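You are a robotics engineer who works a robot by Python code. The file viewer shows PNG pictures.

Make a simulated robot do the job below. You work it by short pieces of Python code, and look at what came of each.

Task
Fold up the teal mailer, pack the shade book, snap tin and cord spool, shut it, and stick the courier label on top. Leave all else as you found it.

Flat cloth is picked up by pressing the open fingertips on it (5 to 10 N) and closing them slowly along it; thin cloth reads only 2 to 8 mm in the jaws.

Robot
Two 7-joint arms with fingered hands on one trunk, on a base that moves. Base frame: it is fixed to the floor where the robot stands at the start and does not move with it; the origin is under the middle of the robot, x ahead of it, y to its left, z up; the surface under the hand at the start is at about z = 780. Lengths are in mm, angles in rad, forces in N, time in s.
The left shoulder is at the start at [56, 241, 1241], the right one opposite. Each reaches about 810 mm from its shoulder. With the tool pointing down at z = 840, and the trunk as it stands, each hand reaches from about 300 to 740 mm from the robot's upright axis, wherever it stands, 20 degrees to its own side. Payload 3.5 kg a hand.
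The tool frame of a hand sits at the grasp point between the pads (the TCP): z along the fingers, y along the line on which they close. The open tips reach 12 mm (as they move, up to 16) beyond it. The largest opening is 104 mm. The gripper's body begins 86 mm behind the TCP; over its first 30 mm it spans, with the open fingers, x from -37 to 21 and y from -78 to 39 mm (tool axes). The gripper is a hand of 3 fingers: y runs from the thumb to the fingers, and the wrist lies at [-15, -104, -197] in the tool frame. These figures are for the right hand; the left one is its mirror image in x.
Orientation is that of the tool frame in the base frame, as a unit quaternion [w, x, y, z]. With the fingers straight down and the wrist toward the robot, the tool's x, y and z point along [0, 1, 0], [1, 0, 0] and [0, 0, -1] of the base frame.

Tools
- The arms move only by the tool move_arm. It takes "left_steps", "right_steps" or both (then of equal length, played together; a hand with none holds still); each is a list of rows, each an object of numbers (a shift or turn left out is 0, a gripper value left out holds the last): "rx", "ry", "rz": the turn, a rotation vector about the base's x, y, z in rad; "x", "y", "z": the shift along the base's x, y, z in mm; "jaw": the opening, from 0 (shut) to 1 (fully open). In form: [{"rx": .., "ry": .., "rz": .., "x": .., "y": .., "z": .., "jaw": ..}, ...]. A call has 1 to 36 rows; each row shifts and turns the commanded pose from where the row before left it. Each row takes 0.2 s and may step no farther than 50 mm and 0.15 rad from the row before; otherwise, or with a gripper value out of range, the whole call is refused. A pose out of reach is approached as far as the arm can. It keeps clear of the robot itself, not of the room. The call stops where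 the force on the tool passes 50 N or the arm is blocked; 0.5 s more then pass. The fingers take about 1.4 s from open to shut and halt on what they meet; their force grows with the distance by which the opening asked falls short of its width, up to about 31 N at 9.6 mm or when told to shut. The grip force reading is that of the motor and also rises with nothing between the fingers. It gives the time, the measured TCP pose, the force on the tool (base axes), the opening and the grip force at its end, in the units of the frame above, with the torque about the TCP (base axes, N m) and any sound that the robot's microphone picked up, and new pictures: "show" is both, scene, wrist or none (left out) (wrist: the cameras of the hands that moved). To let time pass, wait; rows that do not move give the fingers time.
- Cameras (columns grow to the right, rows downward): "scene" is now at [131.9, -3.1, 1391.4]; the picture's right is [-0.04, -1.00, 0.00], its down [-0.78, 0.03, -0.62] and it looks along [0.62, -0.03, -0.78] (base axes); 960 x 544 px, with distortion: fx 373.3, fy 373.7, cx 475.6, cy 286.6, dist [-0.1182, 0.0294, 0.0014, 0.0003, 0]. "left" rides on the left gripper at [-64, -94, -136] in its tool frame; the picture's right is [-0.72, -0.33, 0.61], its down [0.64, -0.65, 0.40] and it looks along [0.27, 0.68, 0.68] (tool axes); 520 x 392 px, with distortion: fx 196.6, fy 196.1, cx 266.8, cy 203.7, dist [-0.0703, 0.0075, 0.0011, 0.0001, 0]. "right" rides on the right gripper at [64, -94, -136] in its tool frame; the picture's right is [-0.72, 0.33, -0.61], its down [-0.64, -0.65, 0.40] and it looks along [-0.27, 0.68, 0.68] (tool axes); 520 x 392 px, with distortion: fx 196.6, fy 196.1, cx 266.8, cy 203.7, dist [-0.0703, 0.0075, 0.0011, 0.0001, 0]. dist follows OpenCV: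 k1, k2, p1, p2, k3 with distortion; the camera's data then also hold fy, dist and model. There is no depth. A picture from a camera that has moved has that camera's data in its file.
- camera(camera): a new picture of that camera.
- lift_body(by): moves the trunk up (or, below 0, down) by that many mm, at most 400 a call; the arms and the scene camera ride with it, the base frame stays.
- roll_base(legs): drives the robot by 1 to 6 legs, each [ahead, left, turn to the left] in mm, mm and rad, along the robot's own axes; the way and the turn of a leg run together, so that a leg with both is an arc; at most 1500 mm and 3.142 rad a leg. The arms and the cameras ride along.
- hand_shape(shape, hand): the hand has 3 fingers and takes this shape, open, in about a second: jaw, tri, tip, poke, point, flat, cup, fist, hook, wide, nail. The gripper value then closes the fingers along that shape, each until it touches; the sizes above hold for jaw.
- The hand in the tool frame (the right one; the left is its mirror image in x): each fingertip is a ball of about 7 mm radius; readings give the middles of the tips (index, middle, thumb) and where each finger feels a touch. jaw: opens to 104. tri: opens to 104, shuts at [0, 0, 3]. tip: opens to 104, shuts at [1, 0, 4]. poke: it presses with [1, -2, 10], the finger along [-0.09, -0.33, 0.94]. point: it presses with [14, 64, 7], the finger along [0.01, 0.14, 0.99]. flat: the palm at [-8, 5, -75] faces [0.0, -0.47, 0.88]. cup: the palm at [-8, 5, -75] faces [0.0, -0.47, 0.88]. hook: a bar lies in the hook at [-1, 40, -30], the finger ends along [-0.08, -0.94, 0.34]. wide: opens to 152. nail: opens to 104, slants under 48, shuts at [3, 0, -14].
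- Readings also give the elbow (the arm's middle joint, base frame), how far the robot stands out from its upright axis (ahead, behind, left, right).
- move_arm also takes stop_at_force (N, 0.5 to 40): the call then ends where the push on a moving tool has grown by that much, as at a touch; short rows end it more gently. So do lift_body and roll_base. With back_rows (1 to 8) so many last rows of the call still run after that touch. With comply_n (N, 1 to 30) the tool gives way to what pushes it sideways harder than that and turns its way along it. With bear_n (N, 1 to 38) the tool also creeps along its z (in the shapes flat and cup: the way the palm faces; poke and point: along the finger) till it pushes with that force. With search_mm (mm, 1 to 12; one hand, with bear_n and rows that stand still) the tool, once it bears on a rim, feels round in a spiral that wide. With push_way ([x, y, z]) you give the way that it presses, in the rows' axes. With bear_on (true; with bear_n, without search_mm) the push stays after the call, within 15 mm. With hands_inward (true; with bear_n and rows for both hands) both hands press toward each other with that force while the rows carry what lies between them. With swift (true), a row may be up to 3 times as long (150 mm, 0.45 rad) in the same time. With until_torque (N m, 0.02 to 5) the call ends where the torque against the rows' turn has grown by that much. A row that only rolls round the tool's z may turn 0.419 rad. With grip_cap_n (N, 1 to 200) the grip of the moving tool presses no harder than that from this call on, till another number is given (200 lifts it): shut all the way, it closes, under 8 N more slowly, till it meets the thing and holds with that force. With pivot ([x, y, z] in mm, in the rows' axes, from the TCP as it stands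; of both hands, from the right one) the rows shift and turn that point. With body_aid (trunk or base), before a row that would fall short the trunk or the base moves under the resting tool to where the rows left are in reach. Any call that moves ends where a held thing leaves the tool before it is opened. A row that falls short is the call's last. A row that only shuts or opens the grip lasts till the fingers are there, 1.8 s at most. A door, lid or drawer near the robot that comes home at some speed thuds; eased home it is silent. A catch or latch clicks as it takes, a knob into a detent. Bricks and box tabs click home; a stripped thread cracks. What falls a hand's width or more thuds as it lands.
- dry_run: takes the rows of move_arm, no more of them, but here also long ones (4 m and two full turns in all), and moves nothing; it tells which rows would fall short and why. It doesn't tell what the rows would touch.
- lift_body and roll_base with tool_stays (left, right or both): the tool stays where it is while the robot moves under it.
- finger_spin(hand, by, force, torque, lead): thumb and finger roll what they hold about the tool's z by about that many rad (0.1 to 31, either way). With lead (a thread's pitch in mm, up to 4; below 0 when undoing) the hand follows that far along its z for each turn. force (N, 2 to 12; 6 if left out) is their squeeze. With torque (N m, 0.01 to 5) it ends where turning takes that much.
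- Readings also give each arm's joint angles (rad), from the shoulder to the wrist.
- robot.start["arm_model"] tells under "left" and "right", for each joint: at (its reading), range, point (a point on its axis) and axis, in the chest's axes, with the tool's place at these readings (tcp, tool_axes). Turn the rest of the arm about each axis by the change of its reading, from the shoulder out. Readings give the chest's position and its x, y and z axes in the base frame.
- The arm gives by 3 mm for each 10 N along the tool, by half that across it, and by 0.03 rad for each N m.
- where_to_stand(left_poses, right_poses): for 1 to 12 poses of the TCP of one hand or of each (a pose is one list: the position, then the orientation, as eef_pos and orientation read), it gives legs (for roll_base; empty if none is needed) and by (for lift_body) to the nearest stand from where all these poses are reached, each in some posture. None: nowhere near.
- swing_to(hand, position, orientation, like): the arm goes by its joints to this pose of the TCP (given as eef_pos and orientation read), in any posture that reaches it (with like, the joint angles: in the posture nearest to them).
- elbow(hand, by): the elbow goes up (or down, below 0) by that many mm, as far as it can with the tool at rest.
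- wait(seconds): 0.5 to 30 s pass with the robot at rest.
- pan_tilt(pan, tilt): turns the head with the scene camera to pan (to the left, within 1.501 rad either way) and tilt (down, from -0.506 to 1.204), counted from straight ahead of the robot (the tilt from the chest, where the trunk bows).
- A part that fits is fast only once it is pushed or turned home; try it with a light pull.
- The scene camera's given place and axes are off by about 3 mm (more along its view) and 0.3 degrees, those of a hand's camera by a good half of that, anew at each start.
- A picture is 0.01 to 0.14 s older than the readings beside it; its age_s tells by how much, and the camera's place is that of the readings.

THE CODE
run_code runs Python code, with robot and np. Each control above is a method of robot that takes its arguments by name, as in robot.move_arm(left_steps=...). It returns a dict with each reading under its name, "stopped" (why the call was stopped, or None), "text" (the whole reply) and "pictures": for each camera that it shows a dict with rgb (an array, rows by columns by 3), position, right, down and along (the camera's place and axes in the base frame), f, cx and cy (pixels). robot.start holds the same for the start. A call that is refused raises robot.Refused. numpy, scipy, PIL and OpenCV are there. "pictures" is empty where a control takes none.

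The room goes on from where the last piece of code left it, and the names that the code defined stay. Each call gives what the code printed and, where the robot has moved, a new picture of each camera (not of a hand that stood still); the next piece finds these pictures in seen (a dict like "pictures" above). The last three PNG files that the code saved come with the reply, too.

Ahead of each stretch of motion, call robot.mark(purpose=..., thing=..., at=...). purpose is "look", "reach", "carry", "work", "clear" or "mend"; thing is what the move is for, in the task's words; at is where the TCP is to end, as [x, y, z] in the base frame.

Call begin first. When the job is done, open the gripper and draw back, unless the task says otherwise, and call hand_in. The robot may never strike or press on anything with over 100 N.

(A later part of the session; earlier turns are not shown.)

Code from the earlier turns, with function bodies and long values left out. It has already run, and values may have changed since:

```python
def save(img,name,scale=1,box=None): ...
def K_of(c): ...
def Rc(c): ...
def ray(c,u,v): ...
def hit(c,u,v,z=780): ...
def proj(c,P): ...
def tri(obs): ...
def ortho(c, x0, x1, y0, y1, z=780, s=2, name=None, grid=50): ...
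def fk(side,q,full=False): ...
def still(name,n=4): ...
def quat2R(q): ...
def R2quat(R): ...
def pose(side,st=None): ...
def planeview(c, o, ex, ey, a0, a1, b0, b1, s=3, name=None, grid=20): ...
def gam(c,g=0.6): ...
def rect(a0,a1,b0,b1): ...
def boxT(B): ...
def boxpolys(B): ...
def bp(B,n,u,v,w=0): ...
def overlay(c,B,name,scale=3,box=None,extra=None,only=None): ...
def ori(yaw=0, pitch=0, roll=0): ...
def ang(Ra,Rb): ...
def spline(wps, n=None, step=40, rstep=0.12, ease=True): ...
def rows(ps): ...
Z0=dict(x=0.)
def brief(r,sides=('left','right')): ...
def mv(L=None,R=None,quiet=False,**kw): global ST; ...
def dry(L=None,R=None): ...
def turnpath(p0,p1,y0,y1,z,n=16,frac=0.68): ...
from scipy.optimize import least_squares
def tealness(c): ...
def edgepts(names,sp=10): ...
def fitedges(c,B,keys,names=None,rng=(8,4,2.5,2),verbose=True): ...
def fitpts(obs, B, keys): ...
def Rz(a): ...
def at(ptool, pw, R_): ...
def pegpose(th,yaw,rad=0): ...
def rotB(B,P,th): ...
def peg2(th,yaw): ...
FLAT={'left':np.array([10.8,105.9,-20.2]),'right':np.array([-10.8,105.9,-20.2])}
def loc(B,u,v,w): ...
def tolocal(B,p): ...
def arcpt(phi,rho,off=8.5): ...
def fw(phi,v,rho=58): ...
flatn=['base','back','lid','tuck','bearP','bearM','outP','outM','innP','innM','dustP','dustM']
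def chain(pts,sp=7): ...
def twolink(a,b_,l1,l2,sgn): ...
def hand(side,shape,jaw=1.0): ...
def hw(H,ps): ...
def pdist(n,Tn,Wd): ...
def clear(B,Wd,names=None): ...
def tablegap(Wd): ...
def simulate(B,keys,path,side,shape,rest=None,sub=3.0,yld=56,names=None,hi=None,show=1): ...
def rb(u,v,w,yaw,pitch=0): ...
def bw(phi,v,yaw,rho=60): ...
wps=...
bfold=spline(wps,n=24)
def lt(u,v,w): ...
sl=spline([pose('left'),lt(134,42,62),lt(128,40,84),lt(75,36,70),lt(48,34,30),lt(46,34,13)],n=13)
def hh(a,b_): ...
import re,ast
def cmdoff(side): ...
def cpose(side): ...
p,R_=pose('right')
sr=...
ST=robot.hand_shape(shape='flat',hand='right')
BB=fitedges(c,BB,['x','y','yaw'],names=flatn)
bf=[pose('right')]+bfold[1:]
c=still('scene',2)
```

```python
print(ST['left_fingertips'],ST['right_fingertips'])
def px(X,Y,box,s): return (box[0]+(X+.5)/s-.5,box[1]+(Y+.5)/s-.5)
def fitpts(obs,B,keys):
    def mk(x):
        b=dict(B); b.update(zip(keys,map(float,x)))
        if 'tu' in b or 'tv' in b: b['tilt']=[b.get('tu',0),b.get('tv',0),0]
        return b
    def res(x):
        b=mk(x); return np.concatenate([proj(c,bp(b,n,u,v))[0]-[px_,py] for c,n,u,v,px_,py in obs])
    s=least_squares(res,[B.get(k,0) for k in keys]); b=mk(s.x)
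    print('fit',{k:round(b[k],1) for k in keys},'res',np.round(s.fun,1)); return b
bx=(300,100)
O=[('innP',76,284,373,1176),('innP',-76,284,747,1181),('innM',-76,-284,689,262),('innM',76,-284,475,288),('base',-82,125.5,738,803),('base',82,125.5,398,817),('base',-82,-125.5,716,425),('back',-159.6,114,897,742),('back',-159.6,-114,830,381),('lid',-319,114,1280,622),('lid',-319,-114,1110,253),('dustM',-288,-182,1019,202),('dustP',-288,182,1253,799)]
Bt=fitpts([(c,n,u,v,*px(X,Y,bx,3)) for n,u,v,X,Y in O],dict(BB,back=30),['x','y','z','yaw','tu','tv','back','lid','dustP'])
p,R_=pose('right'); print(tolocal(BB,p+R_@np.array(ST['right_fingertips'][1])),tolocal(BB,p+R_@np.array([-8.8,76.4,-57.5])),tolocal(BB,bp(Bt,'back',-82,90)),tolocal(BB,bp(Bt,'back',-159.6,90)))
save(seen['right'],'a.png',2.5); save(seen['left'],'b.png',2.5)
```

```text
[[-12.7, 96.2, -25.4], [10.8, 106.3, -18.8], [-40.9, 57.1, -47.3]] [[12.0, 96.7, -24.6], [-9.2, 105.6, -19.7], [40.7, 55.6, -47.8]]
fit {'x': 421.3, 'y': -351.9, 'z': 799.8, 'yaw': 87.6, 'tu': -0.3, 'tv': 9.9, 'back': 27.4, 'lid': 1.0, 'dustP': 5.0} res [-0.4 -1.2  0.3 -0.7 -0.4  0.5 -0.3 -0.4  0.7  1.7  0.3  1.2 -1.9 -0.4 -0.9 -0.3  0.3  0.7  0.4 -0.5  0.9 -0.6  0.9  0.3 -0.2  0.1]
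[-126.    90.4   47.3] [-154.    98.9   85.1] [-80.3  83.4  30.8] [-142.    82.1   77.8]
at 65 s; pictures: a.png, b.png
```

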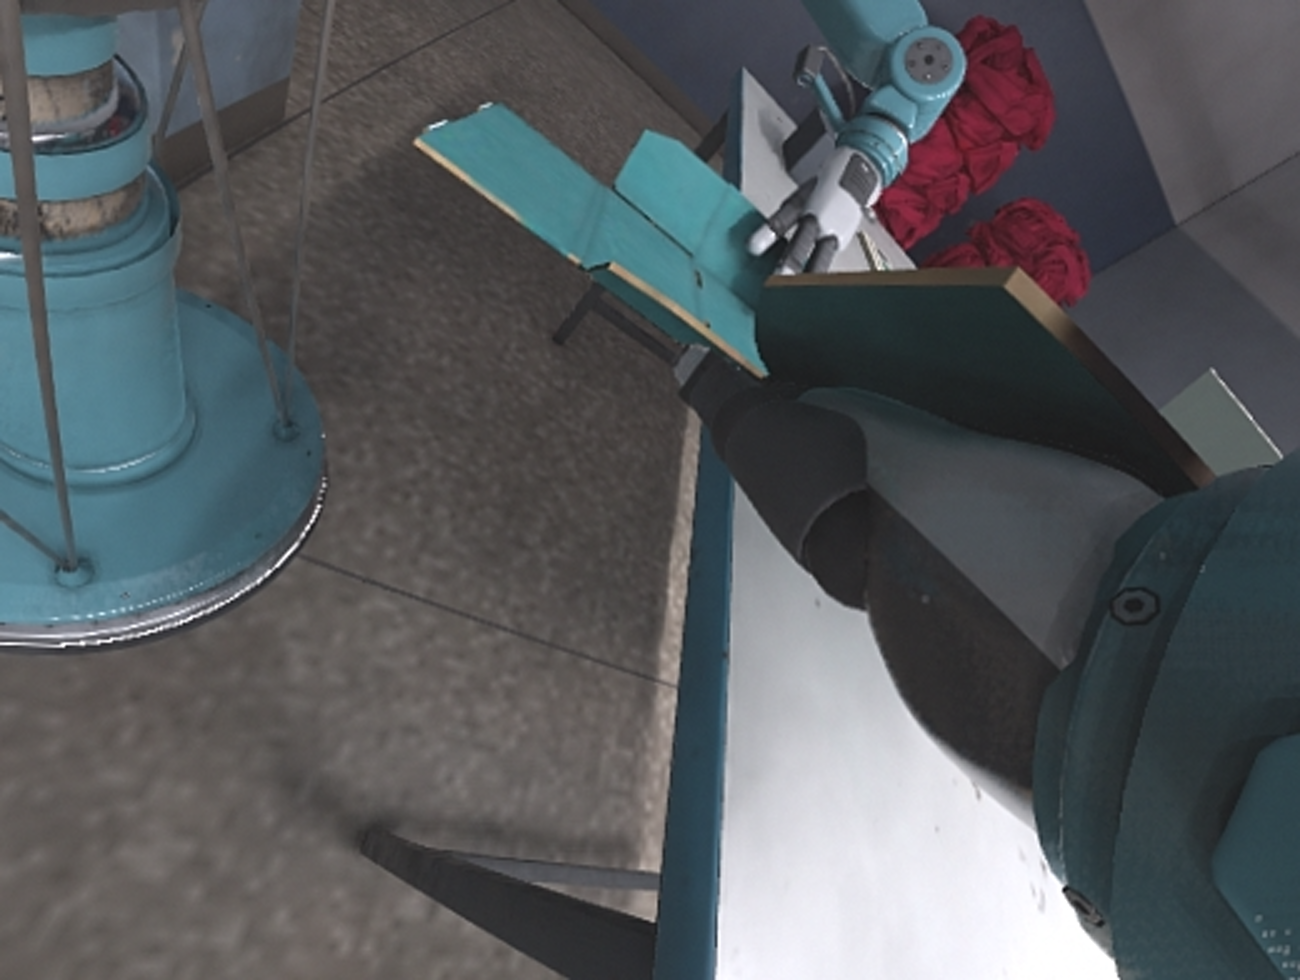

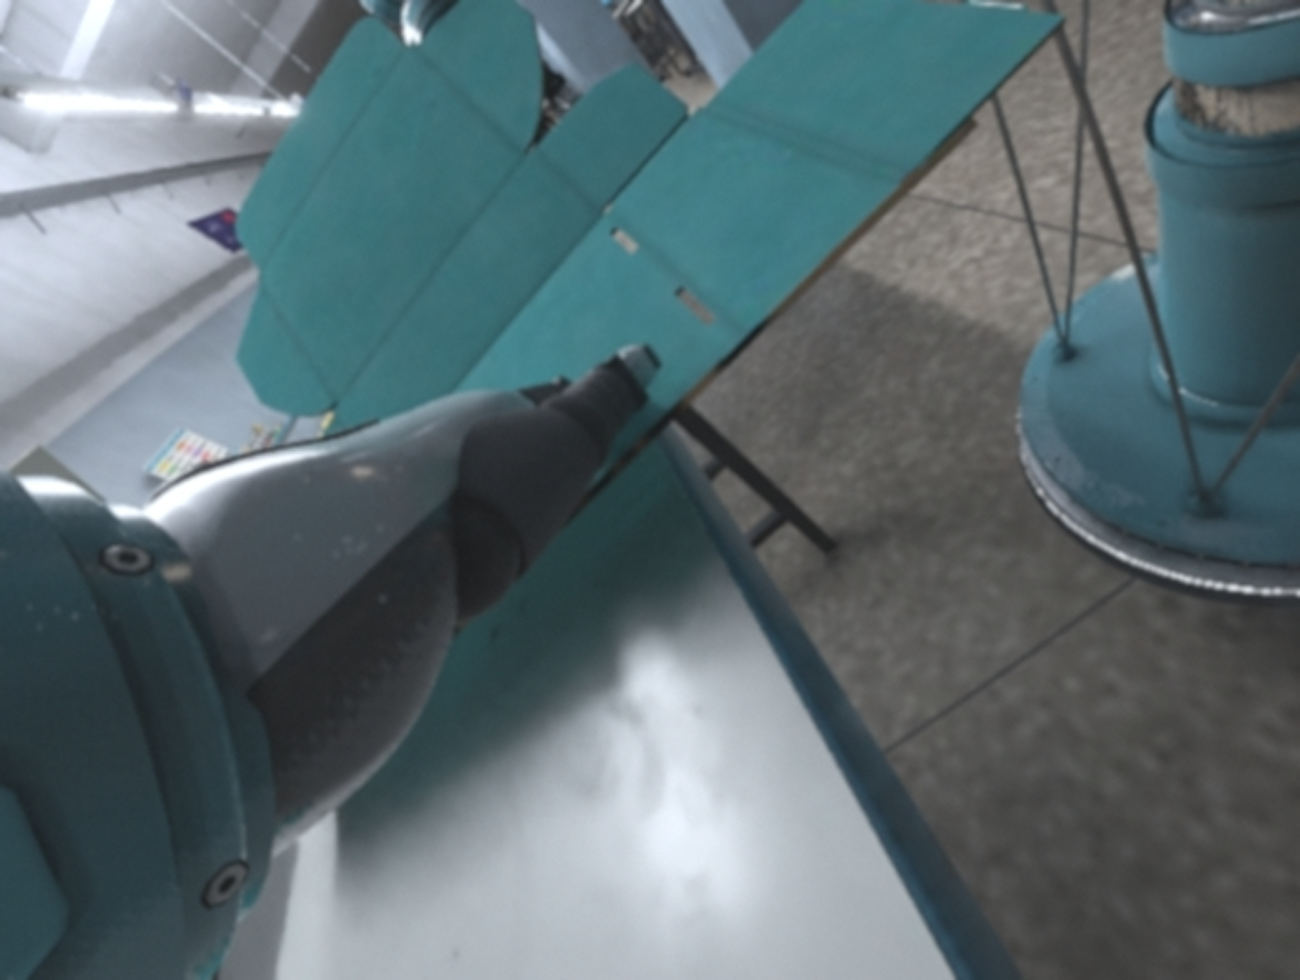

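```python
w2=[pose('right'),rb(-113,90,57,70),rb(-99,86,63,70),rb(-84,76,66,75),rb(-70,66,65,82)]
p2=spline(w2,n=8)
mv(R=rows(p2)+[Z0]*2)
c=still('scene',2)
overlay(c,dict(BB,front=30,back=107),'a.png',3,(280,40,760,540))
print(ST['right_fingertips'])
```

```text
t 68.0 stopped: None
left [ 386.5 -196.8  776.4] z-axis [0.01, -0.07, -1.0] y-axis [-0.05, -1.0, 0.07] F [2.2, 11.4, 14.6] M [-1.85, -0.03, 0.27] w 0.2 g 0.1 q [1.07, 0.68, -1.1, 1.51, 1.66, -1.13, -1.07] elbow [179.2, 83.4, 991.1]
right [ 321.1 -522.4  827.8] z-axis [-0.01, -0.01, -1.0] y-axis [0.14, 0.99, -0.01] F [-2.7, -7.1, -3.1] M [0.03, -0.02, 0.05] w 0.0 g 0.1 q [0.9, 0.99, -0.89, 1.97, 1.55, -1.15, -0.68] elbow [113.8, -806.8, 1011.9]
  >> left_mean force: [1.58, 13.02, 17.36]
  >> left_still pressing with: 14
  >> left_touch: [-, [9.9, 107.6, -14.9], -]
  >> right_mean force: [-2.28, -7.02, -2.14]
  >> right_touch: [-, [-9.9, 103.1, -41.9], -]
  >> right joints allow a turn about the tool's z of: [1.92, -2.793]
[[12.0, 96.7, -24.6], [-10.9, 107.5, -23.0], [39.0, 57.2, -47.0]]
at 68 s; pictures: scene, right, left, a.png
```

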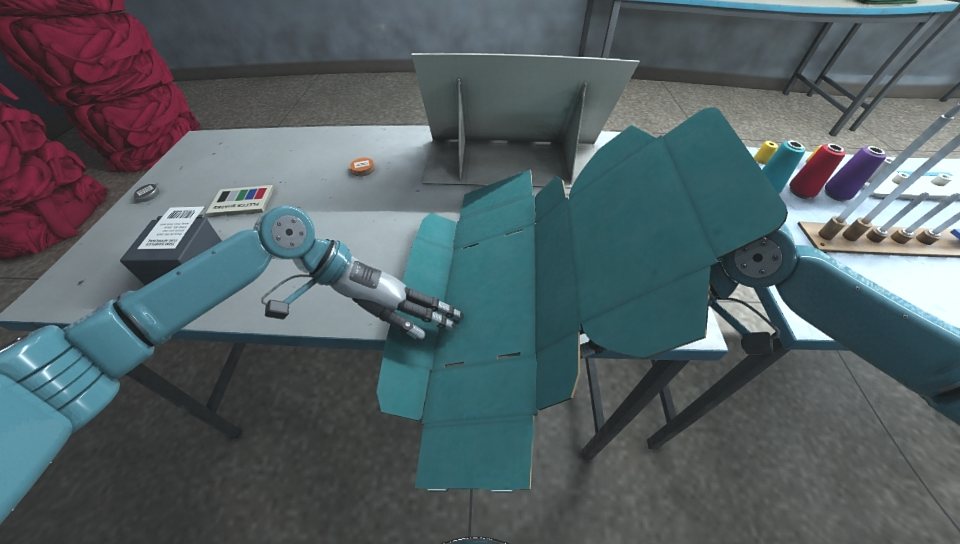

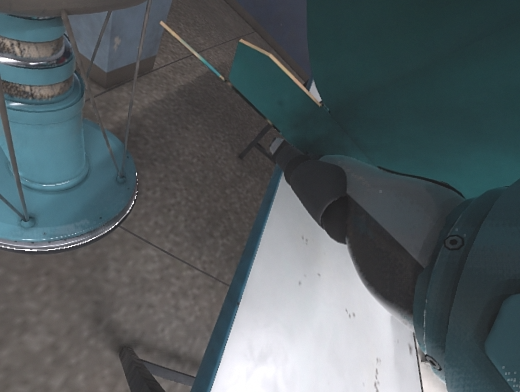

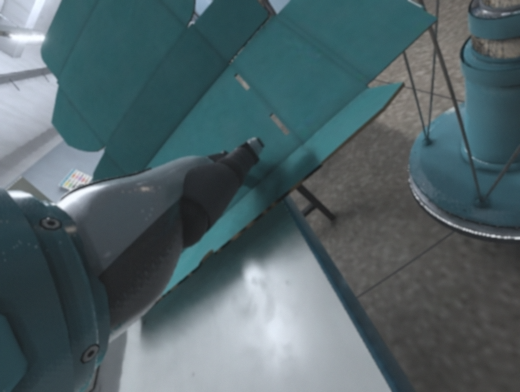

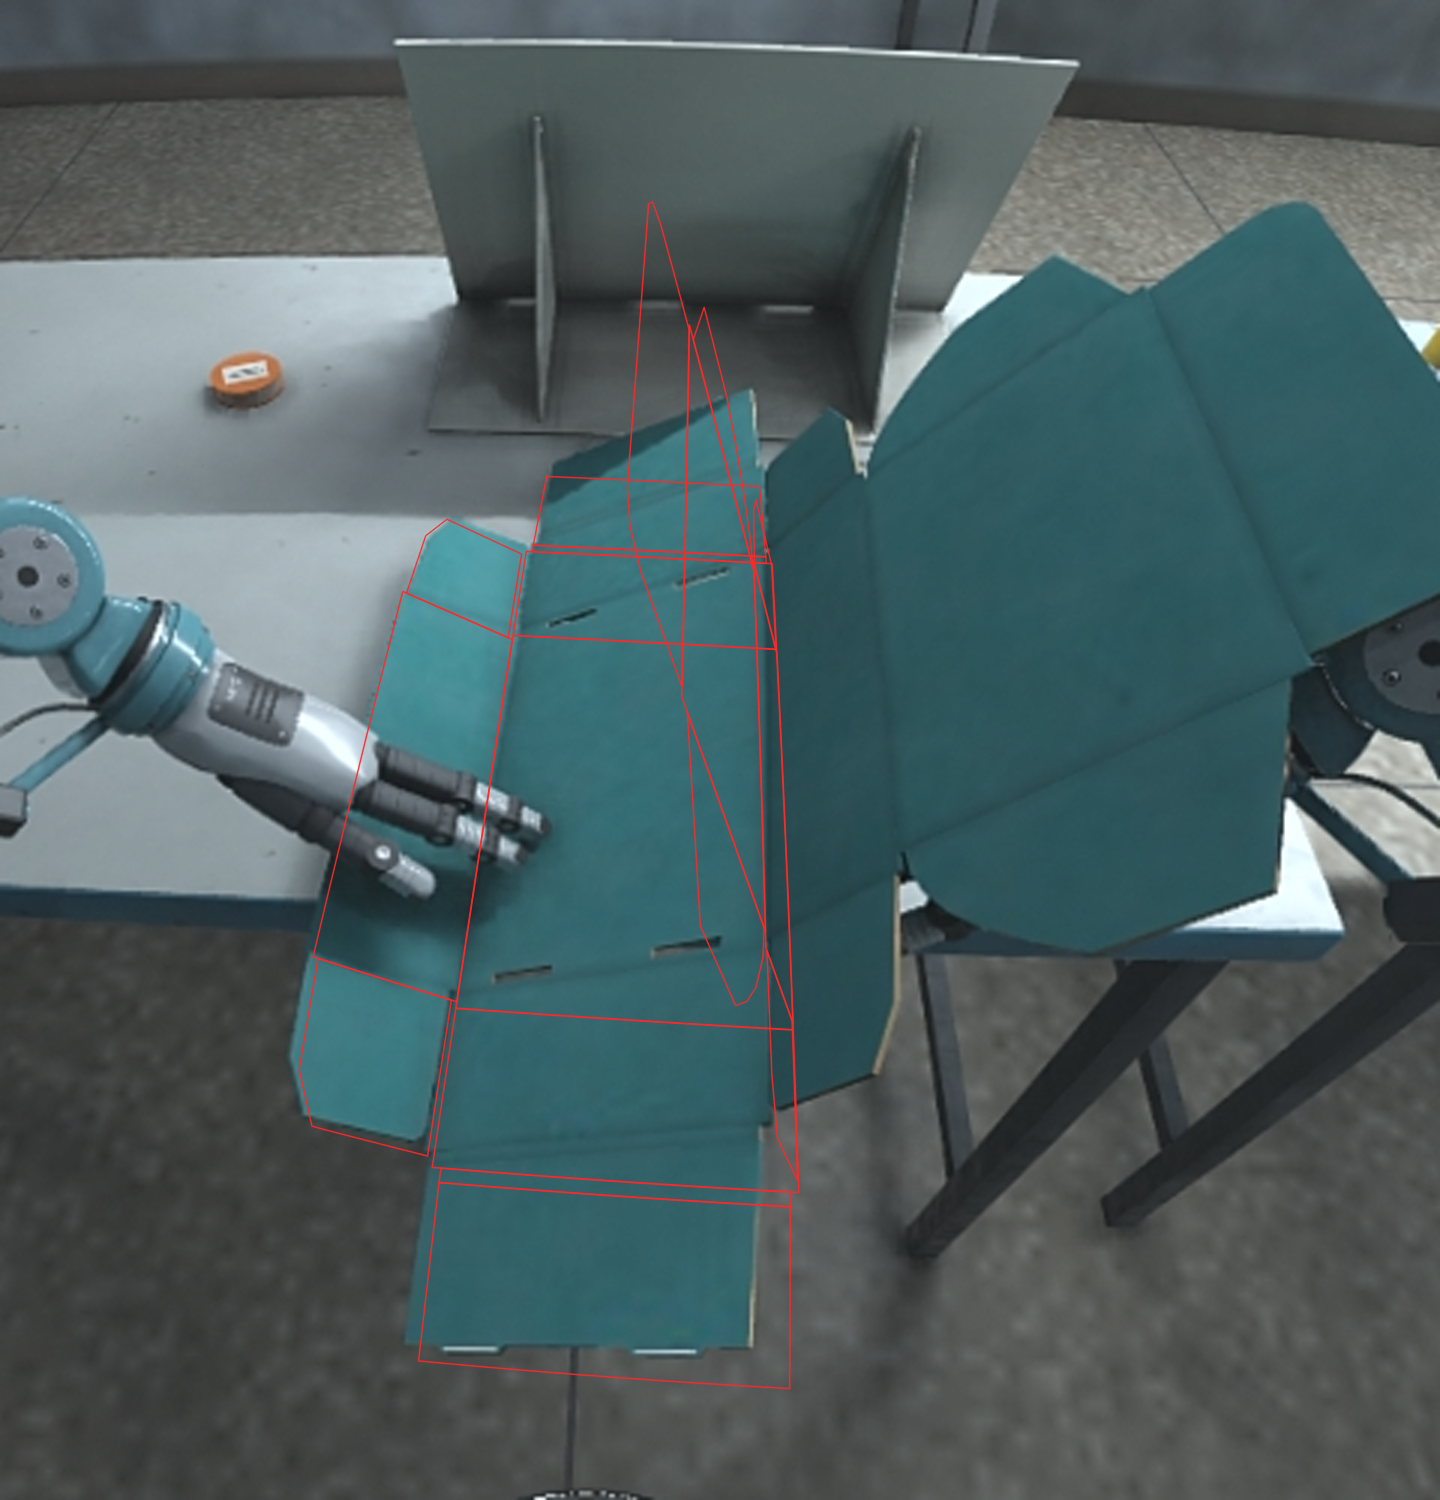

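```python
def bl(phi,v,yaw,pitch,rho=150):
    a,w=arcpt(phi,rho); return rb(-82-a,v,w,yaw,pitch)
w3=[pose('right'),rb(-100,68,76,82,3),rb(-150,66,102,82,10),bl(54,60,82,15)]
p3=spline(w3,n=7)
w4=[p3[-1],bl(66,56,83,14),bl(80,52,84,10),bl(93,50,85,6),bl(105,48,86,2)]
p4=spline(w4,n=9)
t_=dry(R=rows(p3)+rows(p4))
robot.mark(purpose="mend",thing="teal mailer (back wall: push farther from the crease)",at=[float(v) for v in p3[-1][0]])
mv(R=rows(p3))
c=still('scene',2)
overlay(c,dict(BB,front=30,back=54),'a.png',3,(280,40,800,540))
```

```text
DRY: every row is in reach
right fingertips at the last pose, as now bent (base frame): [[342.0, -408.0, 934.0], [365.0, -399.0, 933.0], [311.0, -447.0, 955.0]]
t 69.9 stopped: None
left [ 384.7 -201.2  769.5] z-axis [0.0, -0.04, -1.0] y-axis [-0.06, -1.0, 0.04] F [1.5, 0.3, 10.8] M [-1.15, -0.03, 0.21] w 0.2 g 0.1 q [1.08, 0.66, -1.12, 1.5, 1.63, -1.13, -1.05] elbow [184.5, 75.7, 988.3]
right [ 321.9 -619.1  852.8] z-axis [0.04, 0.26, -0.96] y-axis [0.14, 0.96, 0.26] F [-0.4, -0.7, -1.5] M [-0.12, 0.02, 0.01] w 96.1 g 0.2 q [0.68, 1.27, -0.69, 1.77, 2.15, -1.08, -1.32] elbow [48.9, -852.1, 1053.0]
  >> left_still pressing with: 14
  >> left_touch: [-, [11.2, 108.6, -17.5], -]
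  >> right_touch: [-, [-7.4, 112.1, -20.4], -]
  >> right joints allow a turn about the tool's z of: [0.698, -2.443]
at 70 s; pictures: scene, right, left, a.png
```

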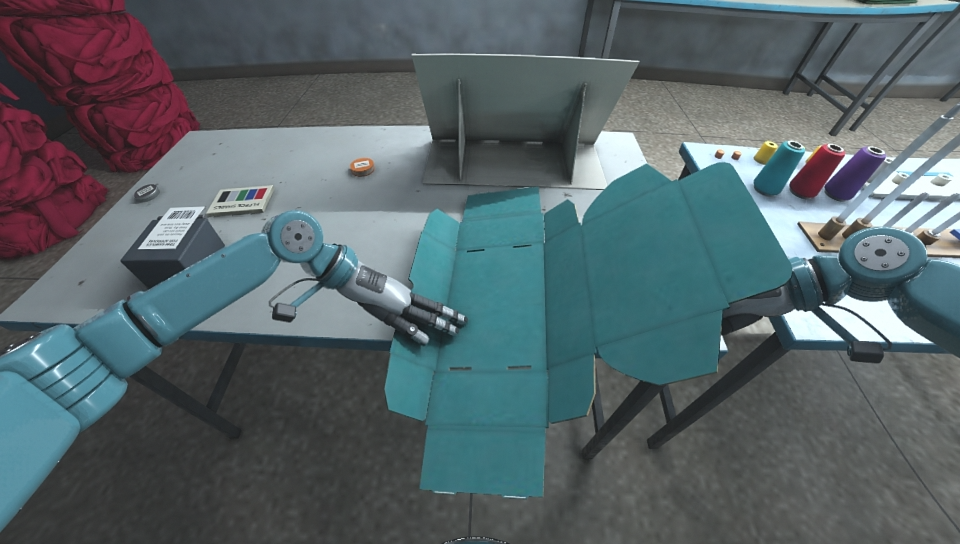

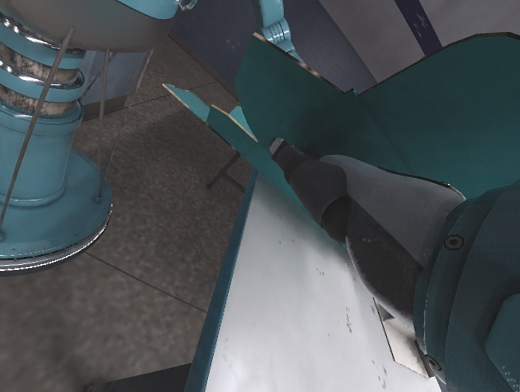

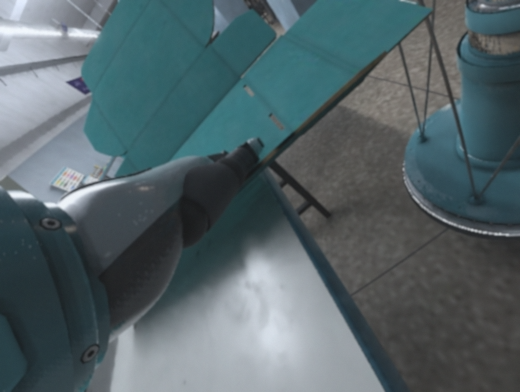

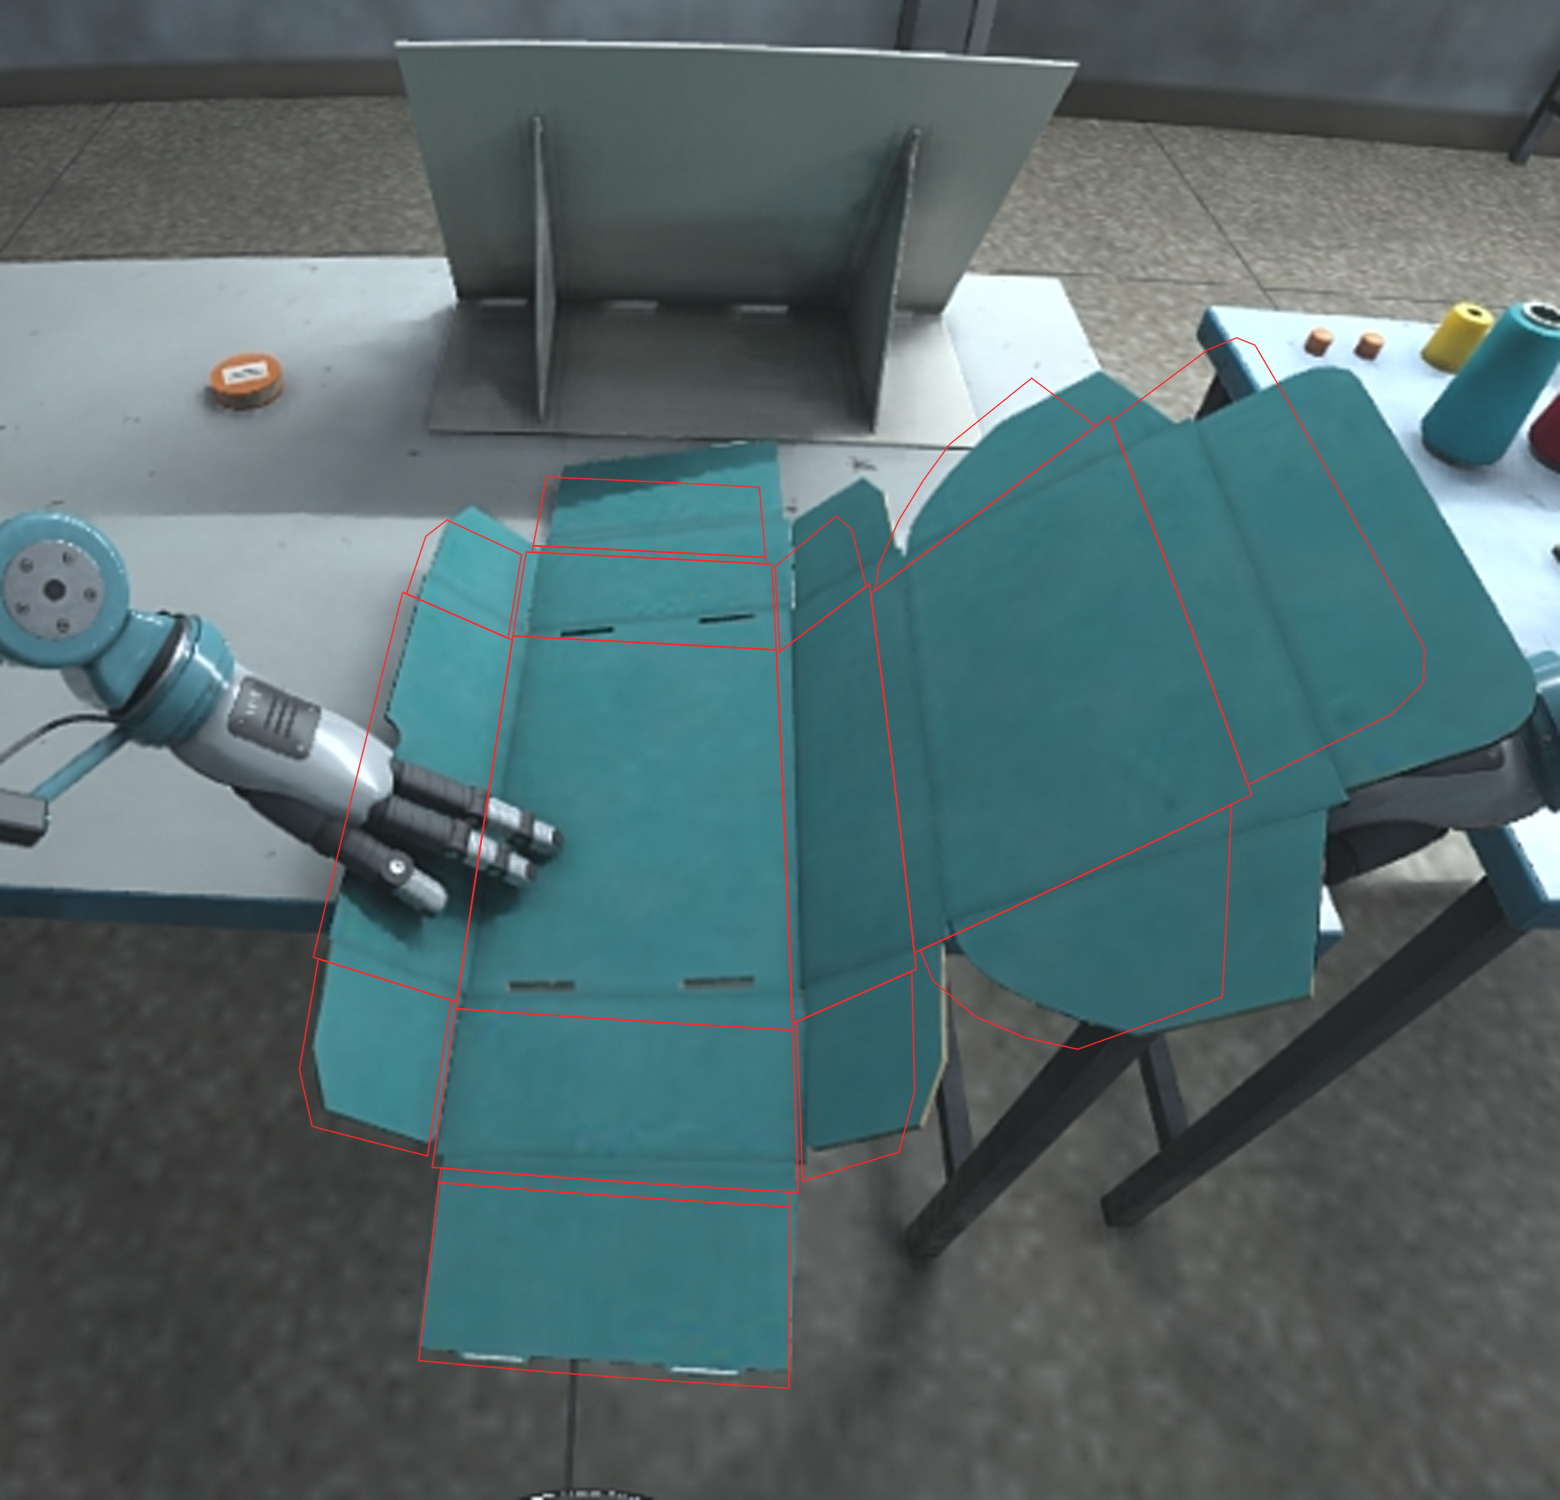

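```python
robot.mark(purpose="work",thing="teal mailer (hold the base, fold the back wall)",at=[float(v) for v in p4[-1][0]])
mv(L=[Z0]*7,bear_n=22,bear_on=True,push_way=[0,0,-1])
c=still('scene',2)
B_=fitedges(c,BB,['x','y','yaw'],names=['outP','innP','outM','innM'])
overlay(c,dict(B_,front=30,back=54),'a.png',3,(280,40,800,540))
```

```text
t 71.9 stopped: None
left [ 385.5 -204.1  761.1] z-axis [0.01, -0.07, -1.0] y-axis [-0.06, -1.0, 0.07] F [1.2, 0.7, 19.0] M [-1.96, -0.04, 0.15] w 95.7 g 0.2 q [1.05, 0.65, -1.11, 1.46, 1.66, -1.11, -1.11] elbow [179.5, 72.4, 982.4]
right [ 320.7 -620.2  850.8] z-axis [0.04, 0.26, -0.97] y-axis [0.14, 0.96, 0.26] F [-0.6, -0.9, -2.5] M [-0.16, 0.06, -0.02] w 96.1 g 0.0 q [0.68, 1.27, -0.69, 1.77, 2.15, -1.08, -1.32] elbow [48.9, -852.1, 1053.0]
  >> left_mean force: [1.53, -0.24, 16.19]
  >> left_still pressing with: 22
  >> left_touch: [-, [9.3, 109.2, -18.9], [-20.9, 12.5, -69.0]]
  >> right_mean force: [0.11, -0.79, -1.97]
  >> right_touch: [-, [-9.5, 114.3, -22.4], -]
  >> left joints allow a turn about the tool's z of: [2.269, -2.967]
fit {'x': 420.6, 'y': -362.8, 'yaw': 84.8} n 14 of 58 med 0.3
at 72 s; pictures: scene, left, a.png
```

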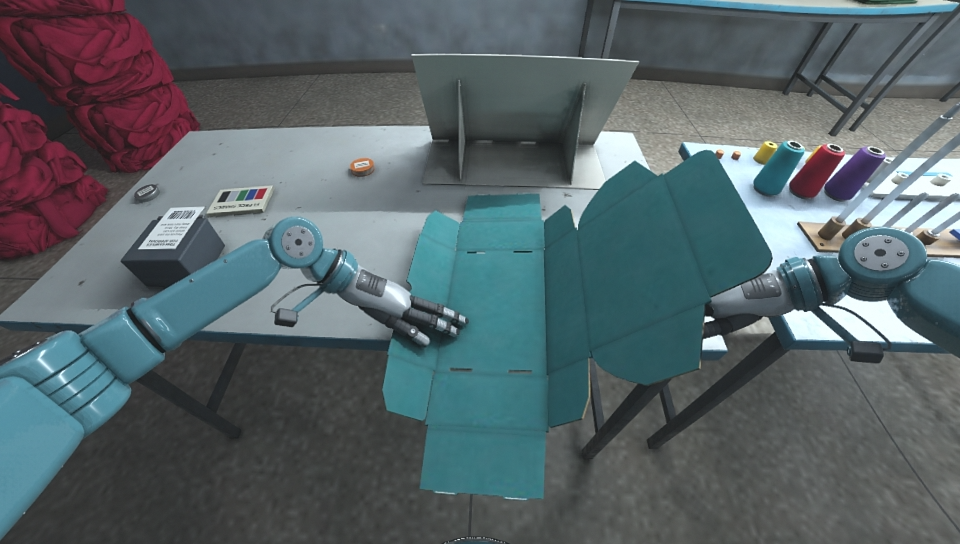

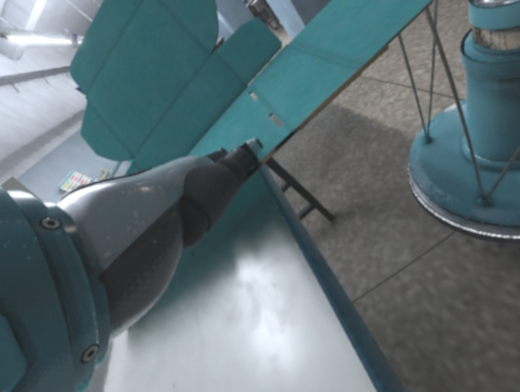

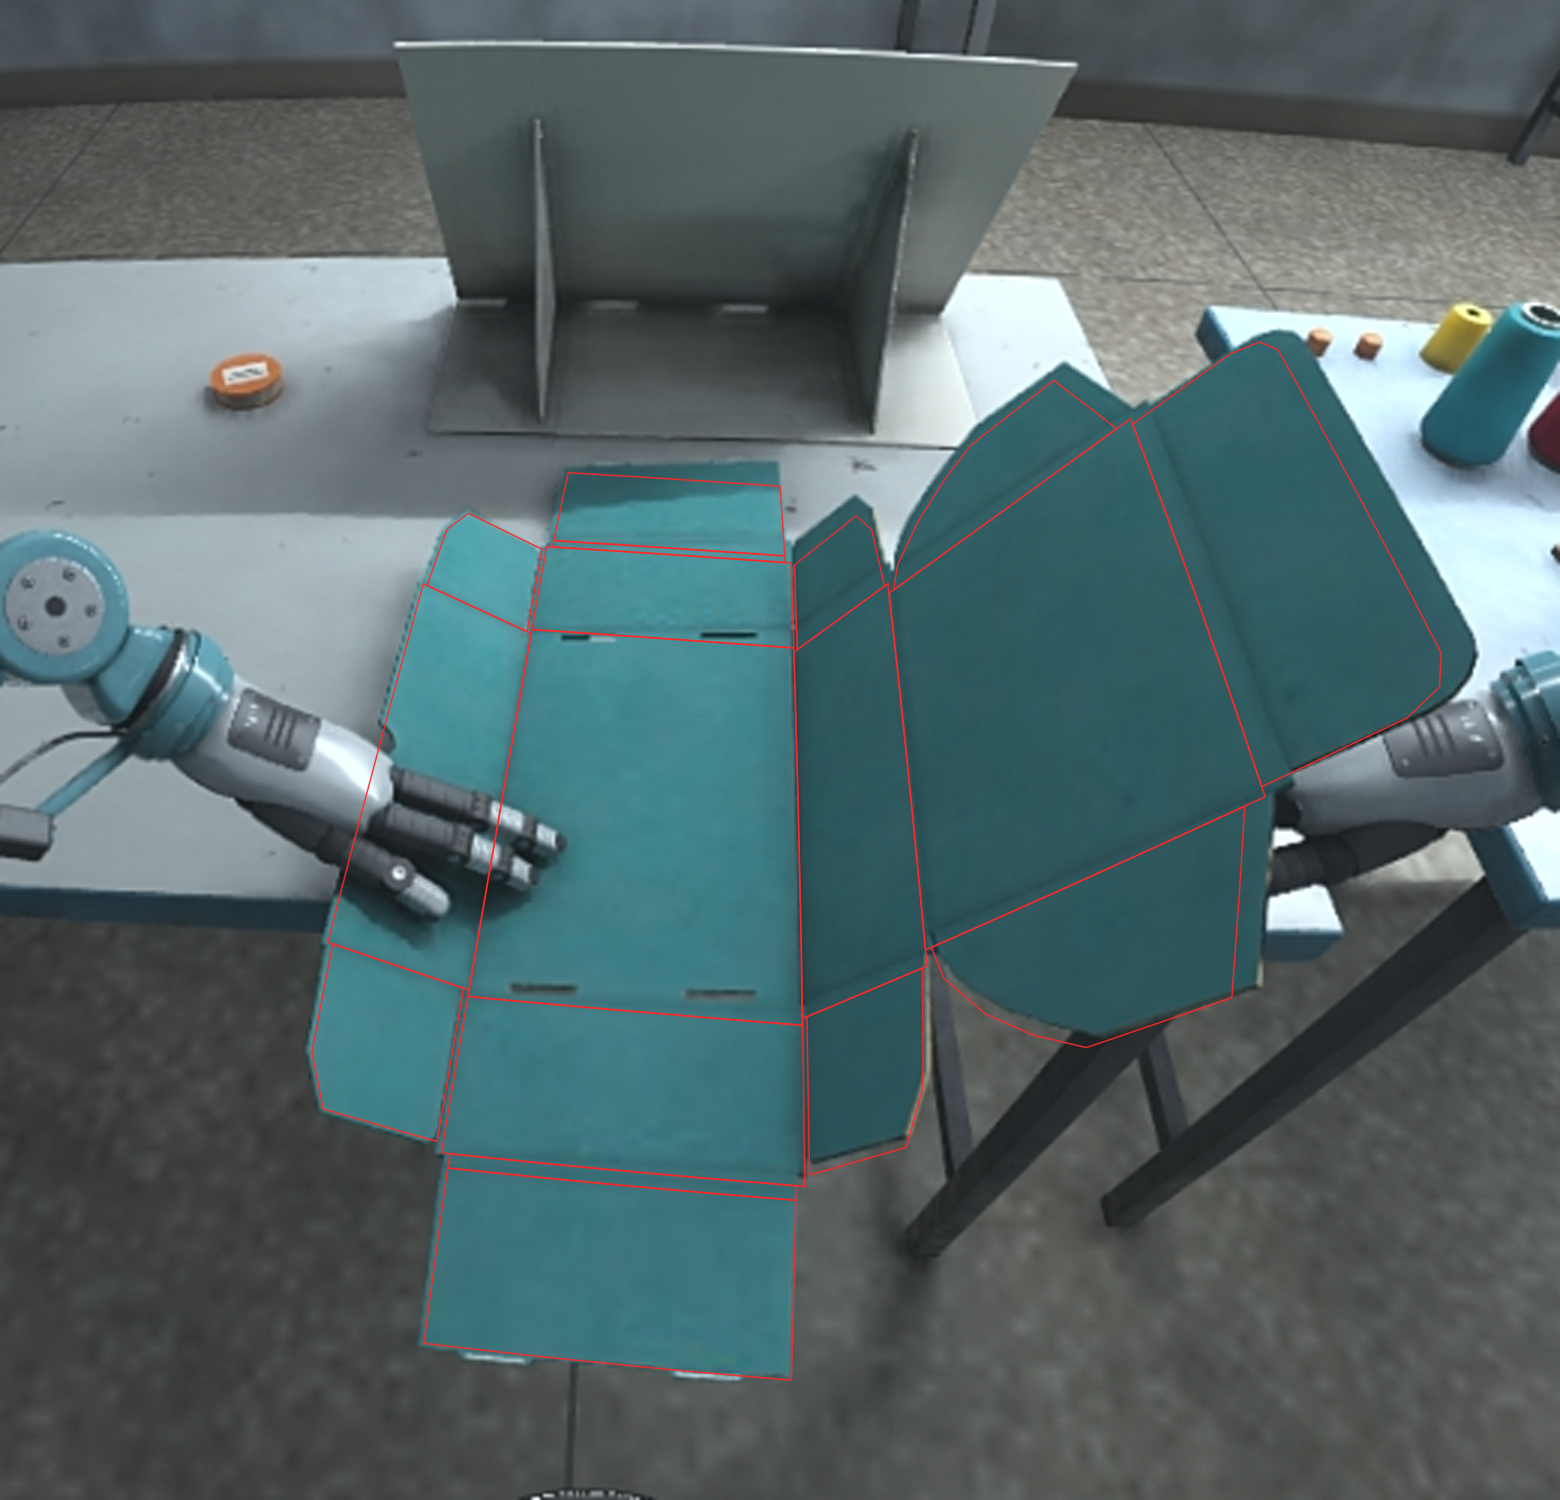

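```python
BB.update(x=420,y=-361,yaw=85.6)
p,R_=pose('right'); print(tolocal(BB,p+R_@FLAT['right']))
w4=[pose('right'),bl(66,58,83,14,141),bl(80,55,84,10,139),bl(93,52,85,6,138),bl(107,50,86,3,138),bl(120,48,86,0,138)]
p4=spline(w4,n=11)
mv(R=rows(p4)+[Z0]*2)
c=still('scene',2)
overlay(c,dict(BB,front=30,back=120),'a.png',3,(200,40,700,540))
```

```text
[-169.9   61.9  115.1]
t 75.9 stopped: None
left [ 386.2 -205.   758.4] z-axis [0.01, -0.07, -1.0] y-axis [-0.06, -1.0, 0.07] F [0.0, -3.4, 20.9] M [-2.0, -0.09, 0.04] w 95.7 g 0.1 q [1.04, 0.65, -1.11, 1.46, 1.66, -1.1, -1.12] elbow [178.6, 73.5, 984.1]
right [ 352.8 -481.8  886.6] z-axis [0.0, 0.01, -1.0] y-axis [0.06, 1.0, 0.01] F [-0.4, -0.2, 0.7] M [0.15, -0.01, 0.01] w 96.1 g 0.0 q [1.12, 0.84, -0.93, 1.88, 1.6, -1.29, -0.64] elbow [167.4, -779.9, 1024.4]
  >> left_mean force: [0.47, -3.51, 20.99]
  >> left_still pressing with: 22
  >> left_touch: [-, [11.4, 106.3, -16.4], [-21.7, 11.3, -69.0]]
  >> right_mean force: [-0.36, -1.25, 0.29]
  >> right_touch: [-, [-14.9, 116.8, -23.2], -]
  >> right joints allow a turn about the tool's z of: [2.967, -2.793]
at 76 s; pictures: scene, right, a.png
```

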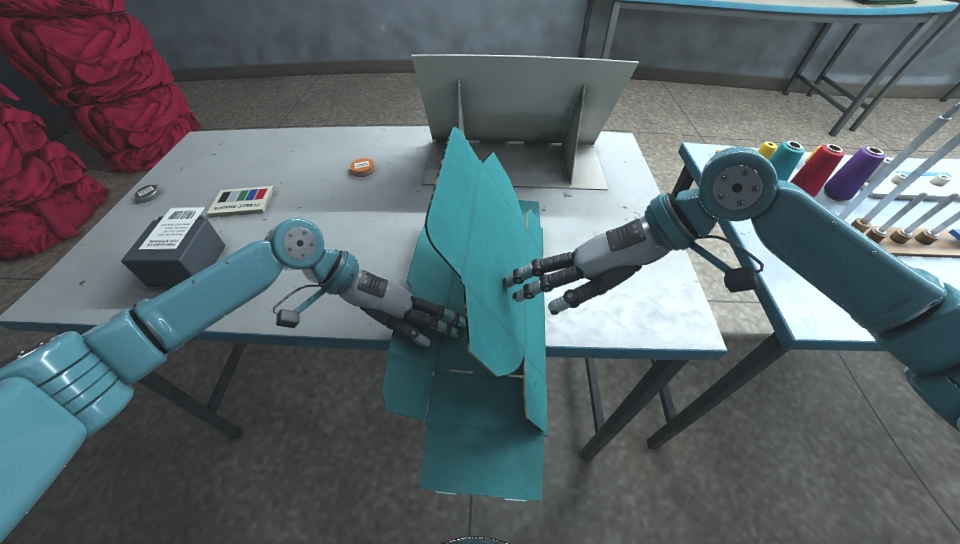

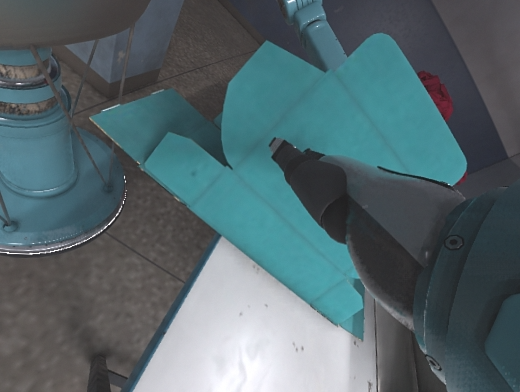

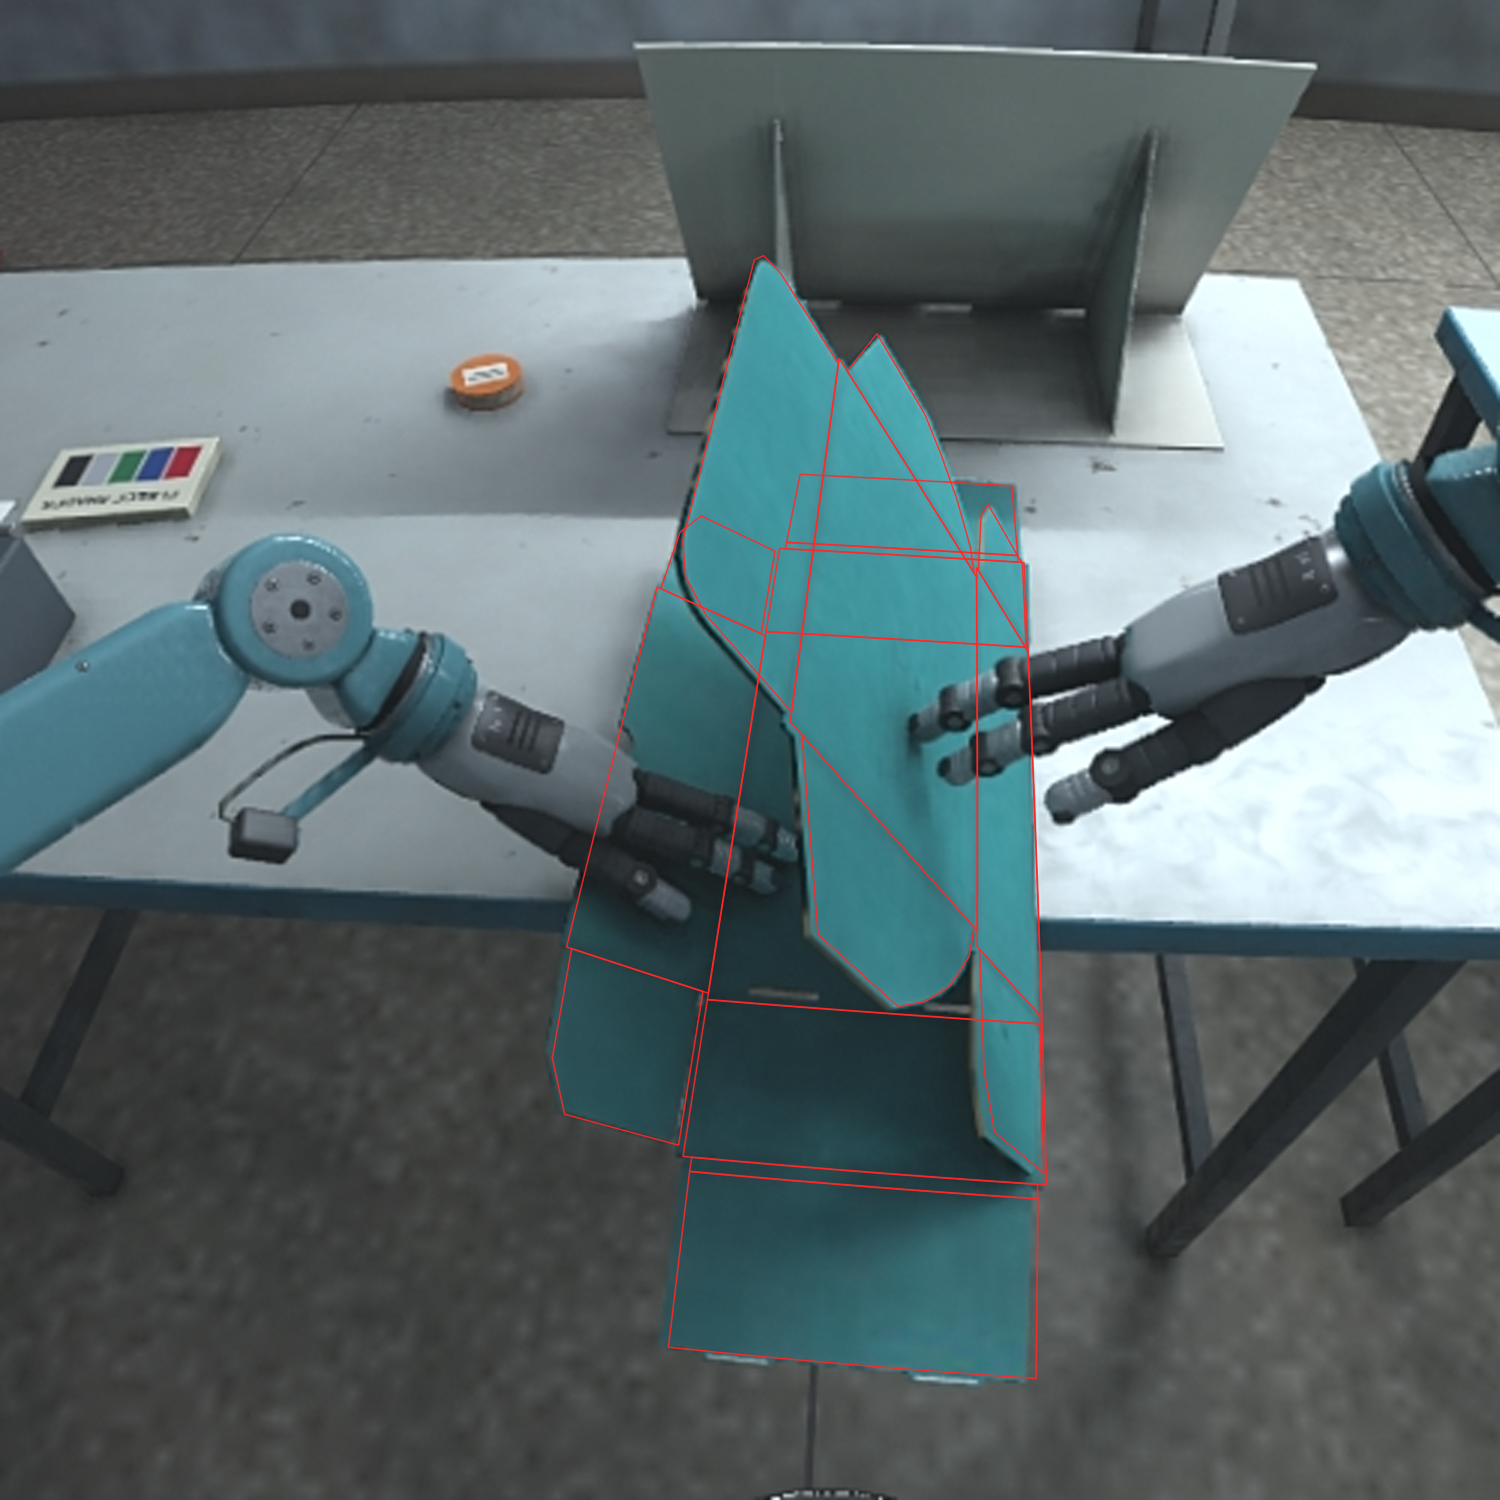

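```python
BB.update(x=419.5,y=-359.5,yaw=85.6)
Wl=hw(hand('left','flat'),pose('left'))
for a in (145,148,151,154): print(a,clear(dict(BB,back=a),Wl,['lid','tuck','dustP']))
p5=spline([pose('right'),bl(134,48,86,0,136),bl(148,48,86,-3,134)],n=5)
mv(R=rows(p5)+[Z0]*3)
c5=still('scene',1)
overlay(c5,dict(BB,front=30,back=148),'a.png',3,(200,100,700,540))
p6=spline([p5[-1],bl(130,48,86,0,136),bl(110,50,86,0,138),bl(90,52,86,0,138),bl(68,55,85,8,138)],n=9)
robot.mark(purpose="clear",thing="teal mailer (back wall)",at=[float(v) for v in p6[-1][0]])
mv(R=rows(p6)+[Z0]*2)
c=still('scene',2)
overlay(c,dict(BB,front=30,back=85),'b.png',3,(280,40,780,540))
```

```text
145 {'lid': 62.6, 'tuck': 39.9, 'dustP': 77.3}
148 {'lid': 56.8, 'tuck': 25.1, 'dustP': 69.2}
151 {'lid': 48.5, 'tuck': 11.5, 'dustP': 61.1}
154 {'lid': 36.4, 'tuck': -0.4, 'dustP': 52.9}
t 78.0 stopped: None
left [ 385.2 -206.2  759.8] z-axis [0.01, -0.08, -1.0] y-axis [-0.06, -1.0, 0.08] F [0.4, -4.2, 21.1] M [-2.07, -0.01, 0.05] w 95.7 g 0.0 q [1.04, 0.65, -1.1, 1.46, 1.66, -1.1, -1.12] elbow [178.6, 73.5, 984.1]
right [ 355.  -435.8  847.1] z-axis [0.0, -0.04, -1.0] y-axis [0.08, 1.0, -0.04] F [-0.2, -1.3, 3.9] M [0.31, -0.05, -0.03] w 96.1 g 0.0 q [1.11, 0.69, -1.03, 1.83, 1.43, -1.25, -0.55] elbow [186.1, -742.7, 998.0]
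  >> left_mean force: [0.65, -4.25, 21.59]
  >> left_still pressing with: 22
  >> left_touch: [-, [11.3, 105.2, -14.9], [-24.2, 11.0, -62.5]]
  >> right_mean force: [0.18, -1.45, 4.39]
  >> right_touch: [-, [-11.0, 108.8, -15.0], -]
  >> right joints allow a turn about the tool's z of: [1.745, -2.793]
t 80.7 stopped: None
left [ 385.6 -205.6  759.3] z-axis [0.01, -0.08, -1.0] y-axis [-0.06, -1.0, 0.08] F [2.1, -5.0, 21.9] M [-2.01, 0.0, 0.04] w 95.7 g 0.0 q [1.04, 0.65, -1.1, 1.46, 1.66, -1.1, -1.12] elbow [178.6, 73.5, 984.1]
right [ 333.8 -597.7  873.4] z-axis [0.01, 0.13, -0.99] y-axis [0.09, 0.99, 0.13] F [-0.7, -0.8, 0.2] M [-0.03, 0.0, 0.02] w 96.1 g 0.0 q [0.9, 1.17, -0.78, 1.81, 1.95, -1.2, -1.09] elbow [82.8, -839.0, 1052.3]
  >> left_mean force: [1.28, -3.43, 21.02]
  >> left_still pressing with: 22
  >> left_touch: [-, [11.6, 106.9, -15.7], [-24.2, 10.4, -62.7]]
  >> right_mean force: [-0.5, -0.13, -0.28]
  >> right joints allow a turn about the tool's z of: [3.316, -2.443]
at 81 s; pictures: scene, right, a.png, b.png
```

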